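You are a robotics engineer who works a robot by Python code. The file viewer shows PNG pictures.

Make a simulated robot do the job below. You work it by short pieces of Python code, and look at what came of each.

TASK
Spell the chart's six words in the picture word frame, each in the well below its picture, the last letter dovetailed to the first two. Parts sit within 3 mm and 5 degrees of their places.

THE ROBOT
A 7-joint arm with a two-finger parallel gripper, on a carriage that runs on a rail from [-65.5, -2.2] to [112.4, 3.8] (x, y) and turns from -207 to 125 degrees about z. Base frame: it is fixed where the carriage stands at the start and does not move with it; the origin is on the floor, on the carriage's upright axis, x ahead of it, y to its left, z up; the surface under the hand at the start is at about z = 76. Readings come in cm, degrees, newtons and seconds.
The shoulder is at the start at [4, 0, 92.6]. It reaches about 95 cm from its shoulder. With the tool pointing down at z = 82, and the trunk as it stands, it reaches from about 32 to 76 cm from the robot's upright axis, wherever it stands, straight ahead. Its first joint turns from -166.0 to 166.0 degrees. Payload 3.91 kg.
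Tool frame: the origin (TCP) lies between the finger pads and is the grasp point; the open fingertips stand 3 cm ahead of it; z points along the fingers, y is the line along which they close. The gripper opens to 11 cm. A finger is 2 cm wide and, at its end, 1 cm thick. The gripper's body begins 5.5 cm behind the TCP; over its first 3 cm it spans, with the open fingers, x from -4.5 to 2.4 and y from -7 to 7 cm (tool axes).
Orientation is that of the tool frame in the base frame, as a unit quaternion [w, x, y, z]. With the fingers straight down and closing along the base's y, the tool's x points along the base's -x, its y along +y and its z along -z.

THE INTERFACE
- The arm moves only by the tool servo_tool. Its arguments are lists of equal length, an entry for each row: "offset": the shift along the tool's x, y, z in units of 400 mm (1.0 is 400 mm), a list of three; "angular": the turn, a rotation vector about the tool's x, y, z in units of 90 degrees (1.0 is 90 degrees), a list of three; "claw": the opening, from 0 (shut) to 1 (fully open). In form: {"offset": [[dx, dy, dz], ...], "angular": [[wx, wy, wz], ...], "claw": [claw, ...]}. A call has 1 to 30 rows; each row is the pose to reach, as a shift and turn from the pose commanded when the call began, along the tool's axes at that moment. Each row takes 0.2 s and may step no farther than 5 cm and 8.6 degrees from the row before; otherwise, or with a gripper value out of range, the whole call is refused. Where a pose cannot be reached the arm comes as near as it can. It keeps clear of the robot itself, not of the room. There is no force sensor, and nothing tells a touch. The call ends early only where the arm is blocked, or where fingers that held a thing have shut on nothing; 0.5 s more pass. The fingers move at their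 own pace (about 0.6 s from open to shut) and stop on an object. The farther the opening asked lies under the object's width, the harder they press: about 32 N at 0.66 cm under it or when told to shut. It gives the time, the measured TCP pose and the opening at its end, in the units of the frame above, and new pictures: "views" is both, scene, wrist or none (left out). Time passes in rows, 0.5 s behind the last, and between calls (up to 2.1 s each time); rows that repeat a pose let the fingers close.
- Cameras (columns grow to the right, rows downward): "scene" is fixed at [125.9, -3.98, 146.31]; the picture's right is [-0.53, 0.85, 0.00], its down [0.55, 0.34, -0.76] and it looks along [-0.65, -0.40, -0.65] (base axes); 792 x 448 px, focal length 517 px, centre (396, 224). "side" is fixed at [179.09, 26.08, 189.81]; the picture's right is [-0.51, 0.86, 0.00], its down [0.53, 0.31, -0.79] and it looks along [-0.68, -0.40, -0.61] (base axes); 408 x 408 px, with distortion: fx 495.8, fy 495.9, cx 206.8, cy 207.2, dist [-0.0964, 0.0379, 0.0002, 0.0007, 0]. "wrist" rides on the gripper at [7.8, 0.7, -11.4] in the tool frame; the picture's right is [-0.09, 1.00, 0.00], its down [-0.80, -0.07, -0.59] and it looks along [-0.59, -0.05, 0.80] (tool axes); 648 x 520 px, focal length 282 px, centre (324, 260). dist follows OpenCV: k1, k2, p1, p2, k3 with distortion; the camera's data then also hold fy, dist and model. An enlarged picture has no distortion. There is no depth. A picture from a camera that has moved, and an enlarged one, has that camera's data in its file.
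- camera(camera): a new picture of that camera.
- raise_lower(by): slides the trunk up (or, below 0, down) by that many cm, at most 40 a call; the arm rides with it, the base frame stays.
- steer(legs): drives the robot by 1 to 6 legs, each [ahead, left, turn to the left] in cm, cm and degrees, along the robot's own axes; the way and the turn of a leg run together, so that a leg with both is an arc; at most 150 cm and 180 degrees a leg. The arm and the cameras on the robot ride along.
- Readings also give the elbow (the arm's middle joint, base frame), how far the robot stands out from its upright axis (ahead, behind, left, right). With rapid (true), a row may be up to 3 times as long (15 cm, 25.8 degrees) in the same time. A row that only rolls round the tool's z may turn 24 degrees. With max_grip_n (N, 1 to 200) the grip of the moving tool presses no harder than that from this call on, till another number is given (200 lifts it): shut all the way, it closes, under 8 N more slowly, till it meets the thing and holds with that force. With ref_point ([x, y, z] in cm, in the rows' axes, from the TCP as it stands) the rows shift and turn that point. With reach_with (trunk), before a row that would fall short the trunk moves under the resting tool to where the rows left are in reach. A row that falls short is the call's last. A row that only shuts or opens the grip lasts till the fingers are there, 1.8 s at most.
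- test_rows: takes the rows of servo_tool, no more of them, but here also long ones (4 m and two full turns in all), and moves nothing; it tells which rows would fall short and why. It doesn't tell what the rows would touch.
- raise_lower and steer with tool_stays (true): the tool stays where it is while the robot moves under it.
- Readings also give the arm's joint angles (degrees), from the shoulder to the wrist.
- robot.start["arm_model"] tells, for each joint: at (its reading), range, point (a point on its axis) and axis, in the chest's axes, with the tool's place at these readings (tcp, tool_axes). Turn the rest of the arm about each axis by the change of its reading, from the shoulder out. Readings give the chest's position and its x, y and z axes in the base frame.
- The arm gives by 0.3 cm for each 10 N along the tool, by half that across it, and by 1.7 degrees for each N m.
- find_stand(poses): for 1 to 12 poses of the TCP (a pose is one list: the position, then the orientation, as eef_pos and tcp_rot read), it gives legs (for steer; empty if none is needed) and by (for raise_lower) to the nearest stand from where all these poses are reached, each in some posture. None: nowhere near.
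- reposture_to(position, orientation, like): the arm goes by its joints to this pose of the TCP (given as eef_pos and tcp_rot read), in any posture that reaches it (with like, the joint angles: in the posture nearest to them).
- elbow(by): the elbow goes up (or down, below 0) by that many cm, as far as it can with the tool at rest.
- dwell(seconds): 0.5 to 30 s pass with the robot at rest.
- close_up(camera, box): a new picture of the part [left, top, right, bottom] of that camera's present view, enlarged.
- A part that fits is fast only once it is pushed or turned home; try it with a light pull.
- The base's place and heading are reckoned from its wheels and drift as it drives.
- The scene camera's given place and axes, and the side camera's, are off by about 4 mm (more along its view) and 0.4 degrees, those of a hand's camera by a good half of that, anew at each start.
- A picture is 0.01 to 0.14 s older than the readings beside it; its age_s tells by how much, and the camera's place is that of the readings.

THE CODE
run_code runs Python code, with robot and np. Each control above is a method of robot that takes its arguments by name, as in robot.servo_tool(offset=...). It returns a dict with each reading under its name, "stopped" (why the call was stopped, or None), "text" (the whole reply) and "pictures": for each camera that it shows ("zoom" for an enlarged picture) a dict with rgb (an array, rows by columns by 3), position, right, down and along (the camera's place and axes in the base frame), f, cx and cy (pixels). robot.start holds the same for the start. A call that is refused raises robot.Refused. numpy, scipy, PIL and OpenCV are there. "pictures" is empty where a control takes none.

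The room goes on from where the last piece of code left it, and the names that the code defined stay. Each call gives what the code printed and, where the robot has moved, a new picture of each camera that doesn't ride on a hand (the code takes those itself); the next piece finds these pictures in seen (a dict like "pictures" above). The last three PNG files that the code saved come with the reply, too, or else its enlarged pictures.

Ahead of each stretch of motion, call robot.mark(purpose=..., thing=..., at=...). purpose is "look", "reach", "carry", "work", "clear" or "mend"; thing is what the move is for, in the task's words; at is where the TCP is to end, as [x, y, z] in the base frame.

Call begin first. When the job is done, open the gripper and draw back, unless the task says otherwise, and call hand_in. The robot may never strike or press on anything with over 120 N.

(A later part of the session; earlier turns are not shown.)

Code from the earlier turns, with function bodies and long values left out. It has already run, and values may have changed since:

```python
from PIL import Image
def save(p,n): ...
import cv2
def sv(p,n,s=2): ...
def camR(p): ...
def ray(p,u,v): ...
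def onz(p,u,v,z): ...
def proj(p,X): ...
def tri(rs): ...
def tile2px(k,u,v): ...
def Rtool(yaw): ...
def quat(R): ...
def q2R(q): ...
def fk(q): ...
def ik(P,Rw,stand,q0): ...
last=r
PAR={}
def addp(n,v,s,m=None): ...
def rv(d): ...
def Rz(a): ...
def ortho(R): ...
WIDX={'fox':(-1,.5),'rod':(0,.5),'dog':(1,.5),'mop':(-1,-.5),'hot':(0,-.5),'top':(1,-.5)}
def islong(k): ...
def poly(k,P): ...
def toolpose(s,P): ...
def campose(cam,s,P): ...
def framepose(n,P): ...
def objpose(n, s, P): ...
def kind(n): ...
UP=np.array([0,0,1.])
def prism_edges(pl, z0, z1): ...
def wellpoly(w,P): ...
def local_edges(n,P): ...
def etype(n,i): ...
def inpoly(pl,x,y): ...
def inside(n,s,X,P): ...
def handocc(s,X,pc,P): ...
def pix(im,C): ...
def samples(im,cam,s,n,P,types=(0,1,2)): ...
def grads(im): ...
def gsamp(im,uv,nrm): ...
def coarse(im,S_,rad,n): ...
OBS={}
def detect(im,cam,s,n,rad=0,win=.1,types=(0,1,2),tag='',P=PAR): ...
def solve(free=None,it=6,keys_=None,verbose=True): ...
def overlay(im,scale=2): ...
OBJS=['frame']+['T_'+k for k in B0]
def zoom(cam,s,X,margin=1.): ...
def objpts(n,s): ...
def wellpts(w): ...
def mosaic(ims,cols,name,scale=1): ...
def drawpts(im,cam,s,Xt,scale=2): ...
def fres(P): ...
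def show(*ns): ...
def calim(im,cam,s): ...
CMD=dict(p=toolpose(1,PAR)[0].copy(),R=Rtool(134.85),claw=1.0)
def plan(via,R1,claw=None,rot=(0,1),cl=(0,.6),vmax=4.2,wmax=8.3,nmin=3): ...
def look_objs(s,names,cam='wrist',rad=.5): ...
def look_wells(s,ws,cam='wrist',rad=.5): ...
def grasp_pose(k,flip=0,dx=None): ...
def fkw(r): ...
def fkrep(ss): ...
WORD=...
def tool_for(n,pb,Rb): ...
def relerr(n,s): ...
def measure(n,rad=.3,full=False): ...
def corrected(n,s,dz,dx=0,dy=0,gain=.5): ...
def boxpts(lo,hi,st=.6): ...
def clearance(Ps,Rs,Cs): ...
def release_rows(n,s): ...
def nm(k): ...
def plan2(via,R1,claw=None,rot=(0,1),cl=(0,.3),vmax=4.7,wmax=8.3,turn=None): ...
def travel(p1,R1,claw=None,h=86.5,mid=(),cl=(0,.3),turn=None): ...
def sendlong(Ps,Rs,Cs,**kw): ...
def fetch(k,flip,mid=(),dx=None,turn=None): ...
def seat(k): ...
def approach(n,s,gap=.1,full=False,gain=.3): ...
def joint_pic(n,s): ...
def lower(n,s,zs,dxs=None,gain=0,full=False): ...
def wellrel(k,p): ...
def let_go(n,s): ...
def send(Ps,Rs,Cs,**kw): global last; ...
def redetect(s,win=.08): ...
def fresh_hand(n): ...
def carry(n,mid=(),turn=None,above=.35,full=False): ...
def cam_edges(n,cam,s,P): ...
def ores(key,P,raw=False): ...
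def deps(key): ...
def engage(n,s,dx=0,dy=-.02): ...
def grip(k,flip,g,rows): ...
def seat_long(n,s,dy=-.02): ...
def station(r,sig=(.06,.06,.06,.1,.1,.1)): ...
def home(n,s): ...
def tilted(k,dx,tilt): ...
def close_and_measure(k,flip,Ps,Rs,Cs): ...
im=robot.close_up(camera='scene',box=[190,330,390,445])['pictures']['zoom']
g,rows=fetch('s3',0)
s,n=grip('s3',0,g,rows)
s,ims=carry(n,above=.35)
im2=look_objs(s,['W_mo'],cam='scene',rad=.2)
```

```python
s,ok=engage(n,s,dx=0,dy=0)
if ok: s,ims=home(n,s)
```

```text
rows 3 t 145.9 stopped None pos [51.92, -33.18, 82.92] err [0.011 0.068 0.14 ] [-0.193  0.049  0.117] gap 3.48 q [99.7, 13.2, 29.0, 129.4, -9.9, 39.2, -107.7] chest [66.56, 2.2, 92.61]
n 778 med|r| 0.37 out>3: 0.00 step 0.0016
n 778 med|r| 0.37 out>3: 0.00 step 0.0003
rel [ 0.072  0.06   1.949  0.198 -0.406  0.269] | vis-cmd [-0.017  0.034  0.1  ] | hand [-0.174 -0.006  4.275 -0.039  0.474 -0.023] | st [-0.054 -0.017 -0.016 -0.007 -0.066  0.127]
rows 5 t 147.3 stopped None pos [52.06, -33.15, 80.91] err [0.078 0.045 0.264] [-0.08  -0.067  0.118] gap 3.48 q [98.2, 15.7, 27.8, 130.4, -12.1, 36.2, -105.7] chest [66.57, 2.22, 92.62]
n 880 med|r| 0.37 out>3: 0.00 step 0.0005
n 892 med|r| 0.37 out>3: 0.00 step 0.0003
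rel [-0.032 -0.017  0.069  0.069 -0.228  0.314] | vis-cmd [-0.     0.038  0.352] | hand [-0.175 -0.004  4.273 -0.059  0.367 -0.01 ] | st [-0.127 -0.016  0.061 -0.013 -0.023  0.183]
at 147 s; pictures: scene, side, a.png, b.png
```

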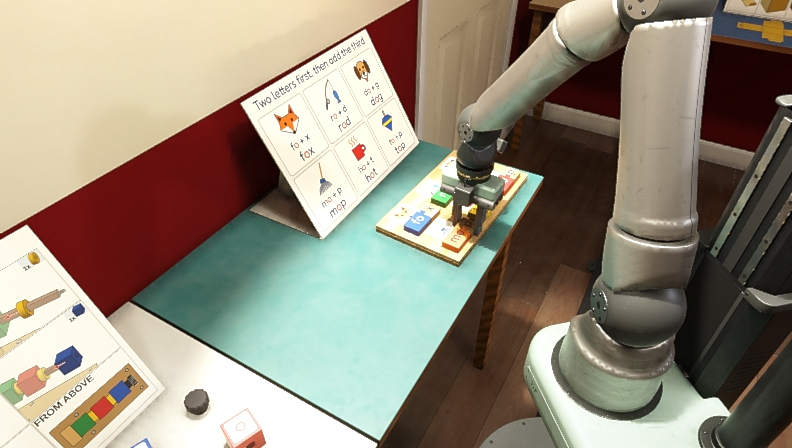

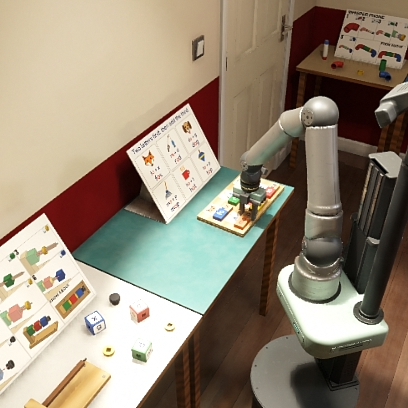

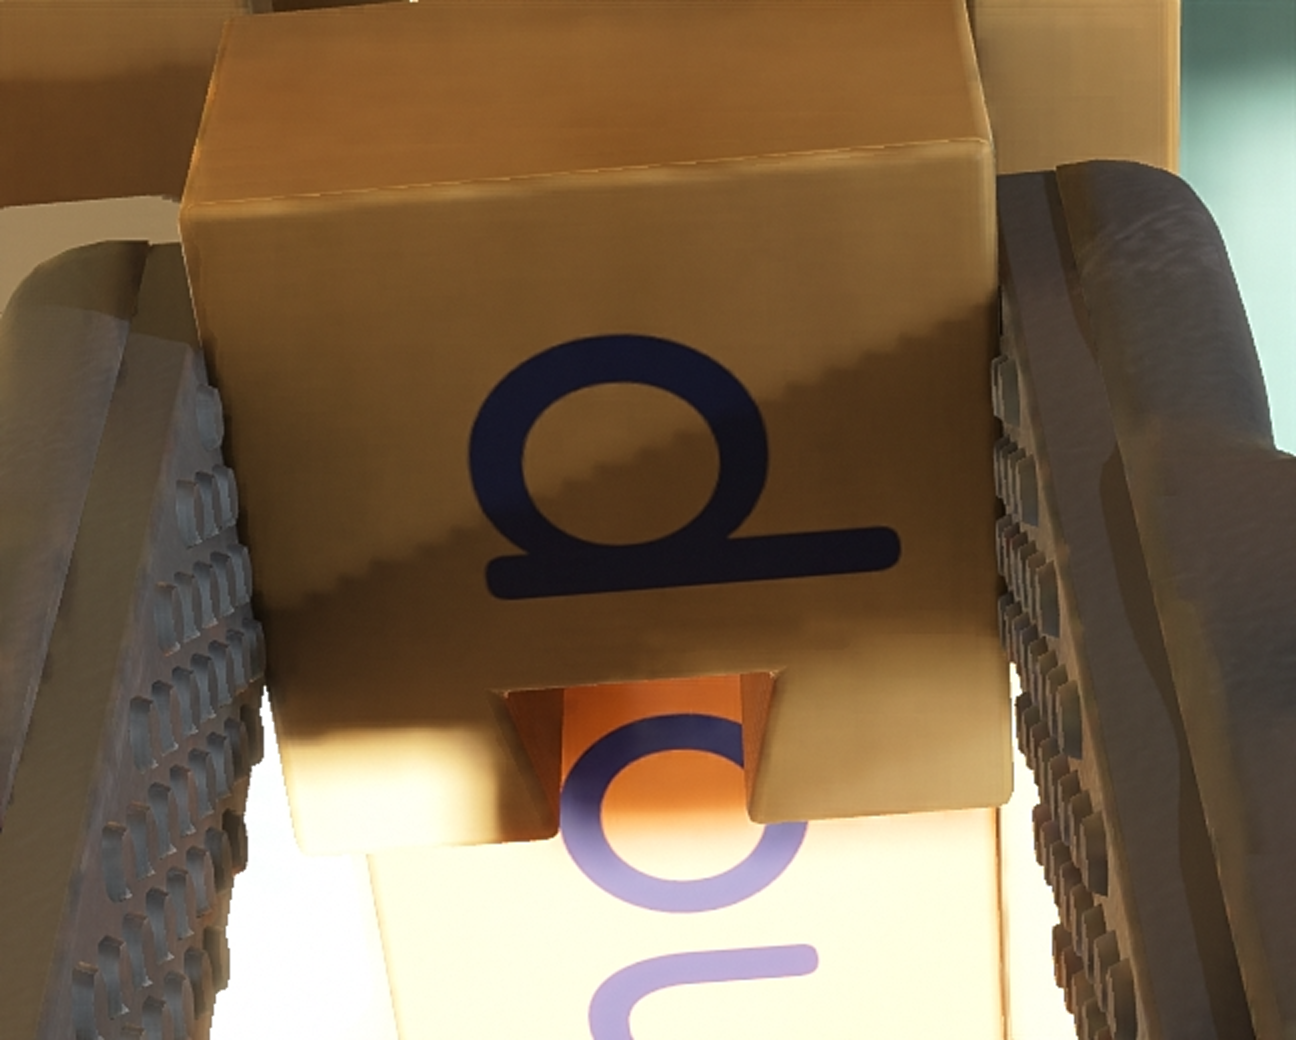

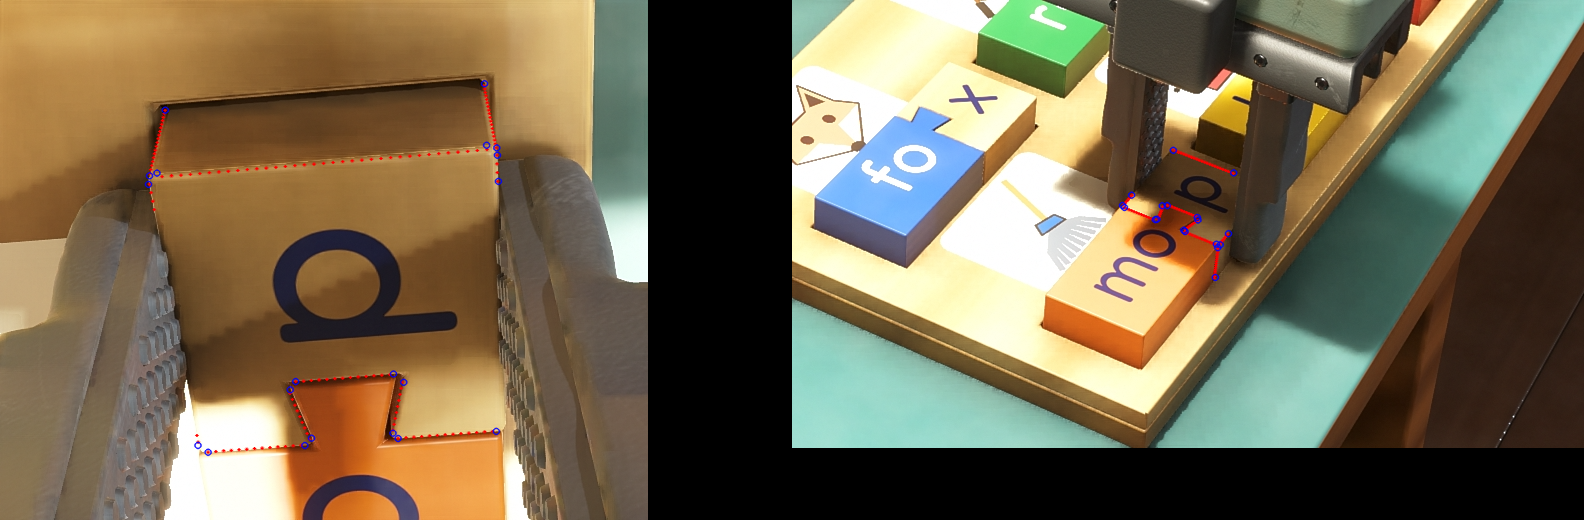

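```python
s,ims=let_go(n,s)
c=CMD['p']; end=np.array([42,-35,102.])
robot.mark(purpose='clear',thing='picture word frame',at=end.tolist())
rows=plan2([c+UP*1,c+UP*13,end],Rtool(179),claw=1.,cl=(.25,.8)); print(clearance(*rows)); send(*rows)
s=station(last,(.1,.1,.1,.1,.1,.1)); placed=[m for m in OBJS if m[0]=='W']
for key in [k for k in OBS if k[2] in placed]: del OBS[key]
for m in placed: addp(m,PAR[m],[.3,.3,3,.3,1,1])
look_objs(s,placed,cam='scene',rad=.15); look_objs(s,placed,rad=.2); look_wells(s,list(WIDX),rad=.2); look_wells(s,list(WIDX),cam='scene',rad=0)
solve(placed+['st%d'%s])
print('frame residual',np.median(np.abs(np.concatenate([ores(k,PAR,raw=True).ravel() for k in OBS if k[1]==s and k[0]=='scene' and k[2]=='frame']))))
a,b=PAR['bd'][:2]
for m in placed:
    k=kind(m); p=wellrel(k,objpose(m,s,PAR)[0])-[-(b+.04)/2 if islong(k) else (a+.04)/2,0,1.0]; print(WORD[k],nm(k),'mm',np.round(p*10,1),'deg',np.round(relerr(m,s)[3:],1))
sv(robot.close_up(camera='scene',box=[365,140,545,270])['pictures']['zoom'],'a.png')
im=zoom('wrist',s,objpts('frame',s),1.); Image.fromarray(np.rot90(cv2.resize(im['rgb'],None,fx=2,fy=2,interpolation=cv2.INTER_CUBIC),-1)).save('b.png')
```

```text
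rows 1 t 147.9 stopped None pos [52.06, -33.14, 80.89] err [ 0.078  0.055 -0.029] [-0.08  -0.067  0.118] gap 5.5 q [98.3, 15.6, 27.8, 130.4, -12.0, 36.2, -105.7] chest [66.56, 2.2, 92.6]
n 878 med|r| 0.37 out>3: 0.00 step 0.0007
W_mo rel [-0.009 -0.02   0.064  0.002  0.003  0.216]
W_s3 rel [-0.039 -0.024  0.076 -0.001  0.002  0.154]
(np.float64(20.29), 0)
rows 11 t 150.6 stopped None pos [42.06, -35.01, 102.0] err [ 0.06 -0.01  0.  ] [-0.231 -0.227 -0.031] gap 10.98 q [104.4, 7.8, 23.0, 100.4, -2.9, 72.4, -124.8] chest [66.57, 2.21, 92.61]
n 522 med|r| 0.37 out>3: 0.01 step 0.0137
frame residual 0.006783680652491233
top "to" block mm [-0.7  0.   0.3] deg [ 0.2 -0.1  0. ]
top "p" block mm [-1.3  0.5  0.1] deg [-0.  -0.  -0.1]
dog "do" block mm [-0.7  0.1  0.2] deg [-0.1 -0.1  0.1]
dog "g" block mm [-1.2  0.2  0.4] deg [-0.3 -0.4 -0. ]
rod "ro" block mm [-0.7 -0.5  0.1] deg [-0.2  0.1  0.3]
rod "d" block mm [-1.  -0.3  0.1] deg [-0.3 -0.2  0.3]
hot "ho" block mm [-0.3 -0.3 -0.3] deg [-0.1 -0.2 -0. ]
hot "t" block mm [-0.7 -0.1  0.2] deg [ 0.6 -0.8 -0.1]
fox "fo" block mm [-0.6 -0.3 -0. ] deg [-0.1  0.   0.2]
fox "x" block mm [-1.  -0.5 -0.1] deg [-0.  -0.1 -0.3]
mop "mo" block mm [-0.3 -0.3  0.2] deg [ 0.  -0.3  0.4]
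mop "p" block mm [-0.7 -0.3 -0.2] deg [0.1 0.  0.3]
at 151 s; pictures: scene, side, c.png, a.png, b.png
```

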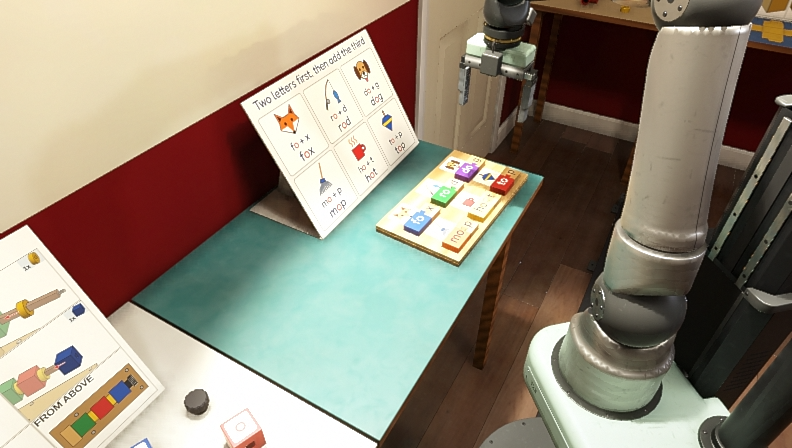

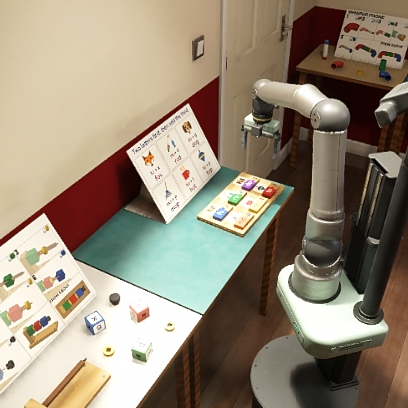

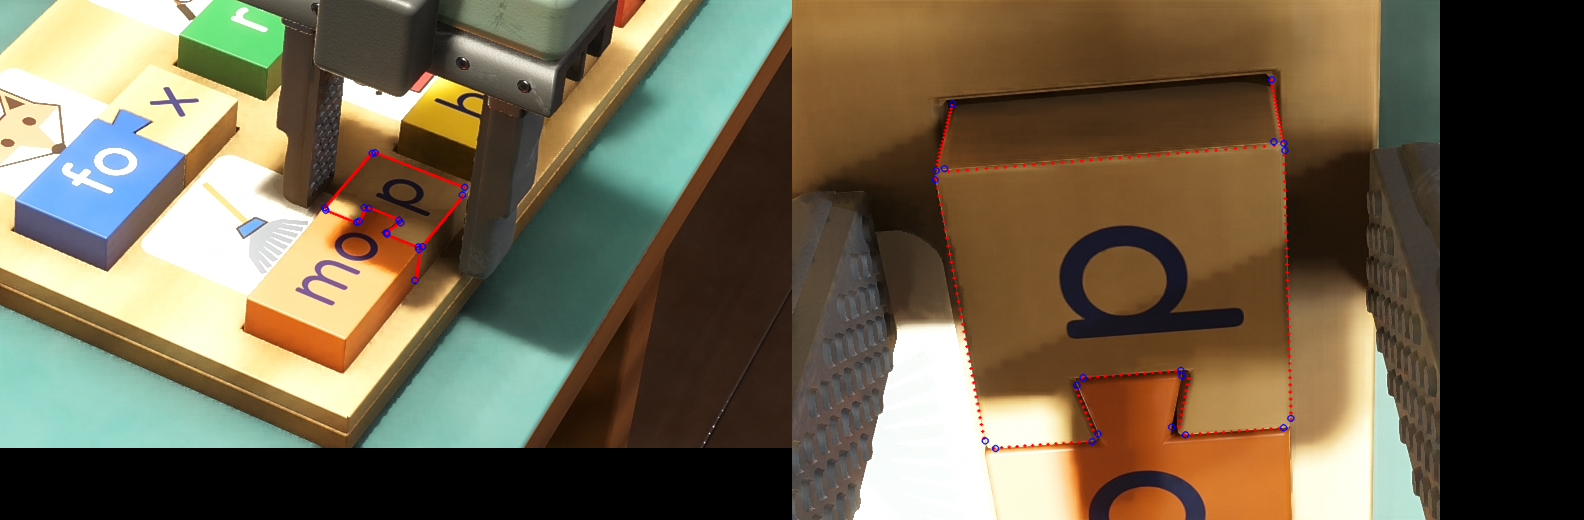

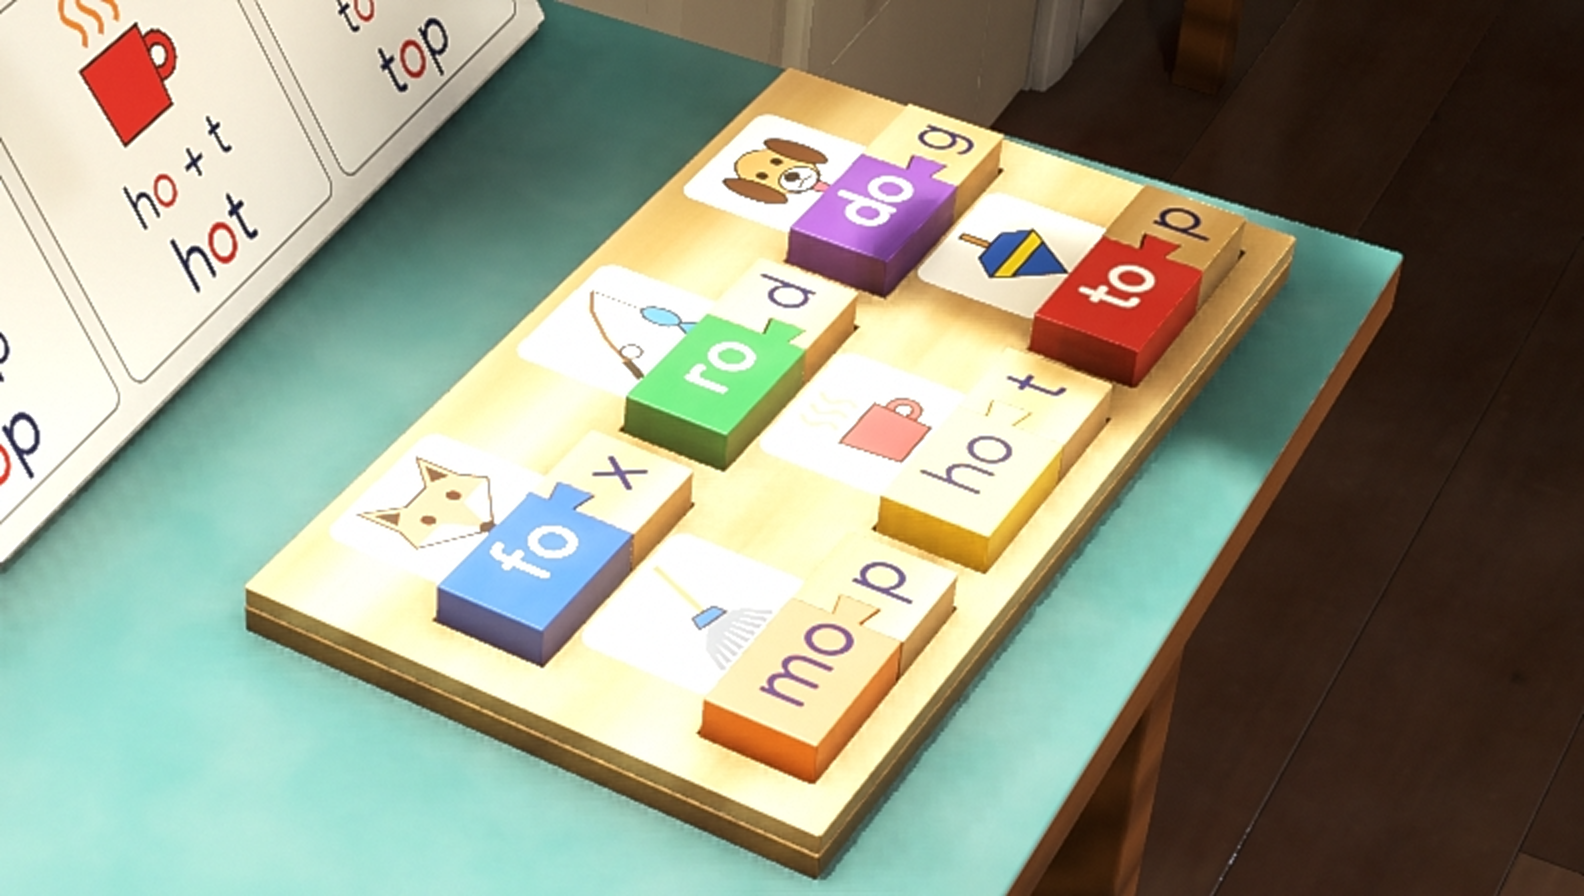

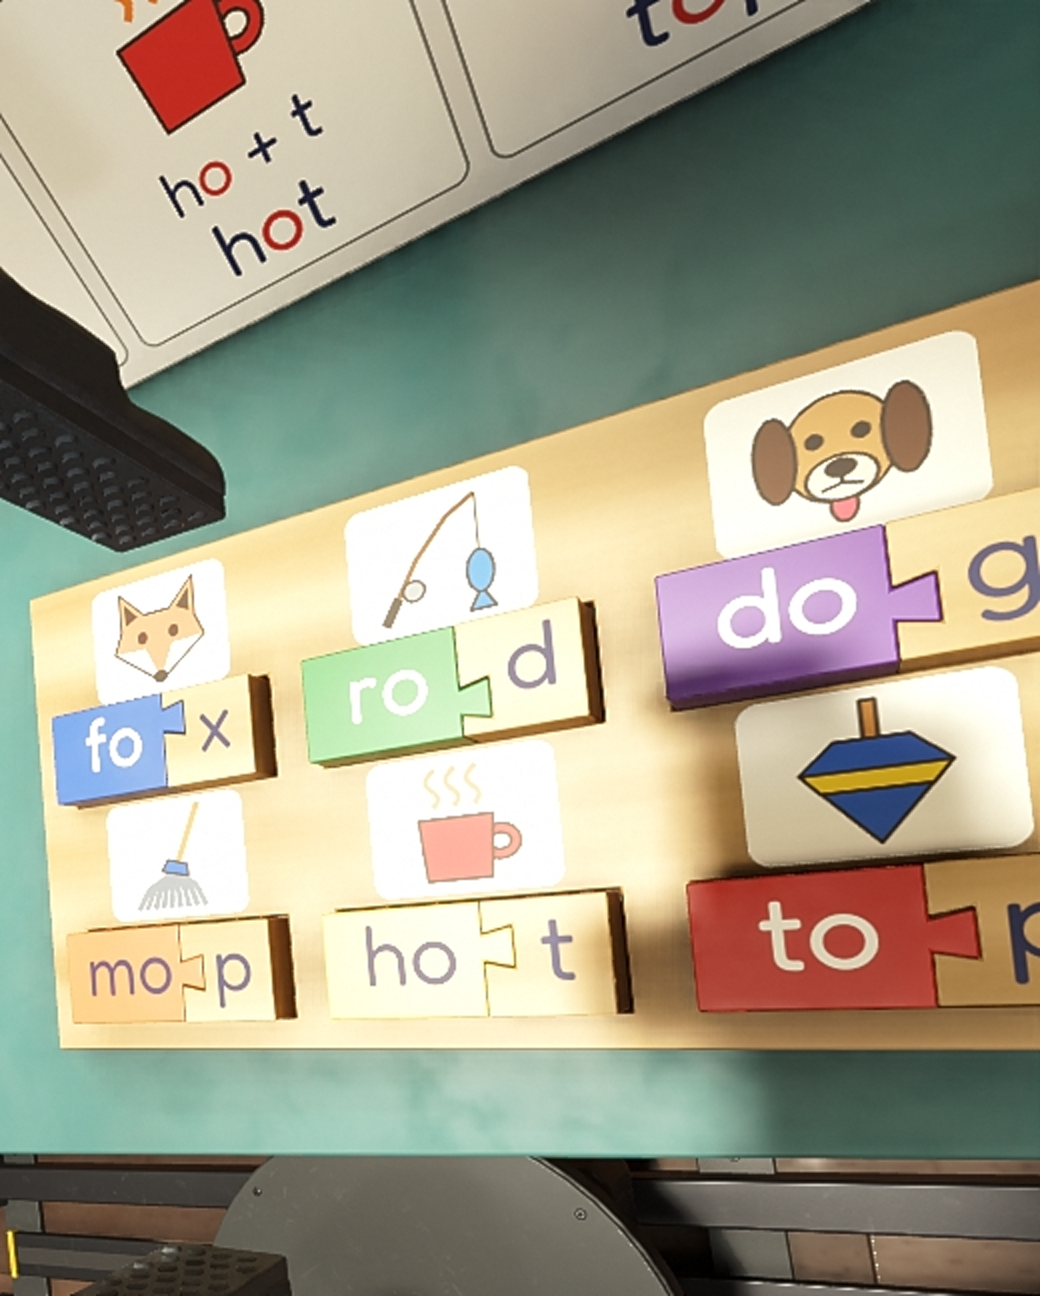

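Request:
hand_in()

```text
Handed in.
```

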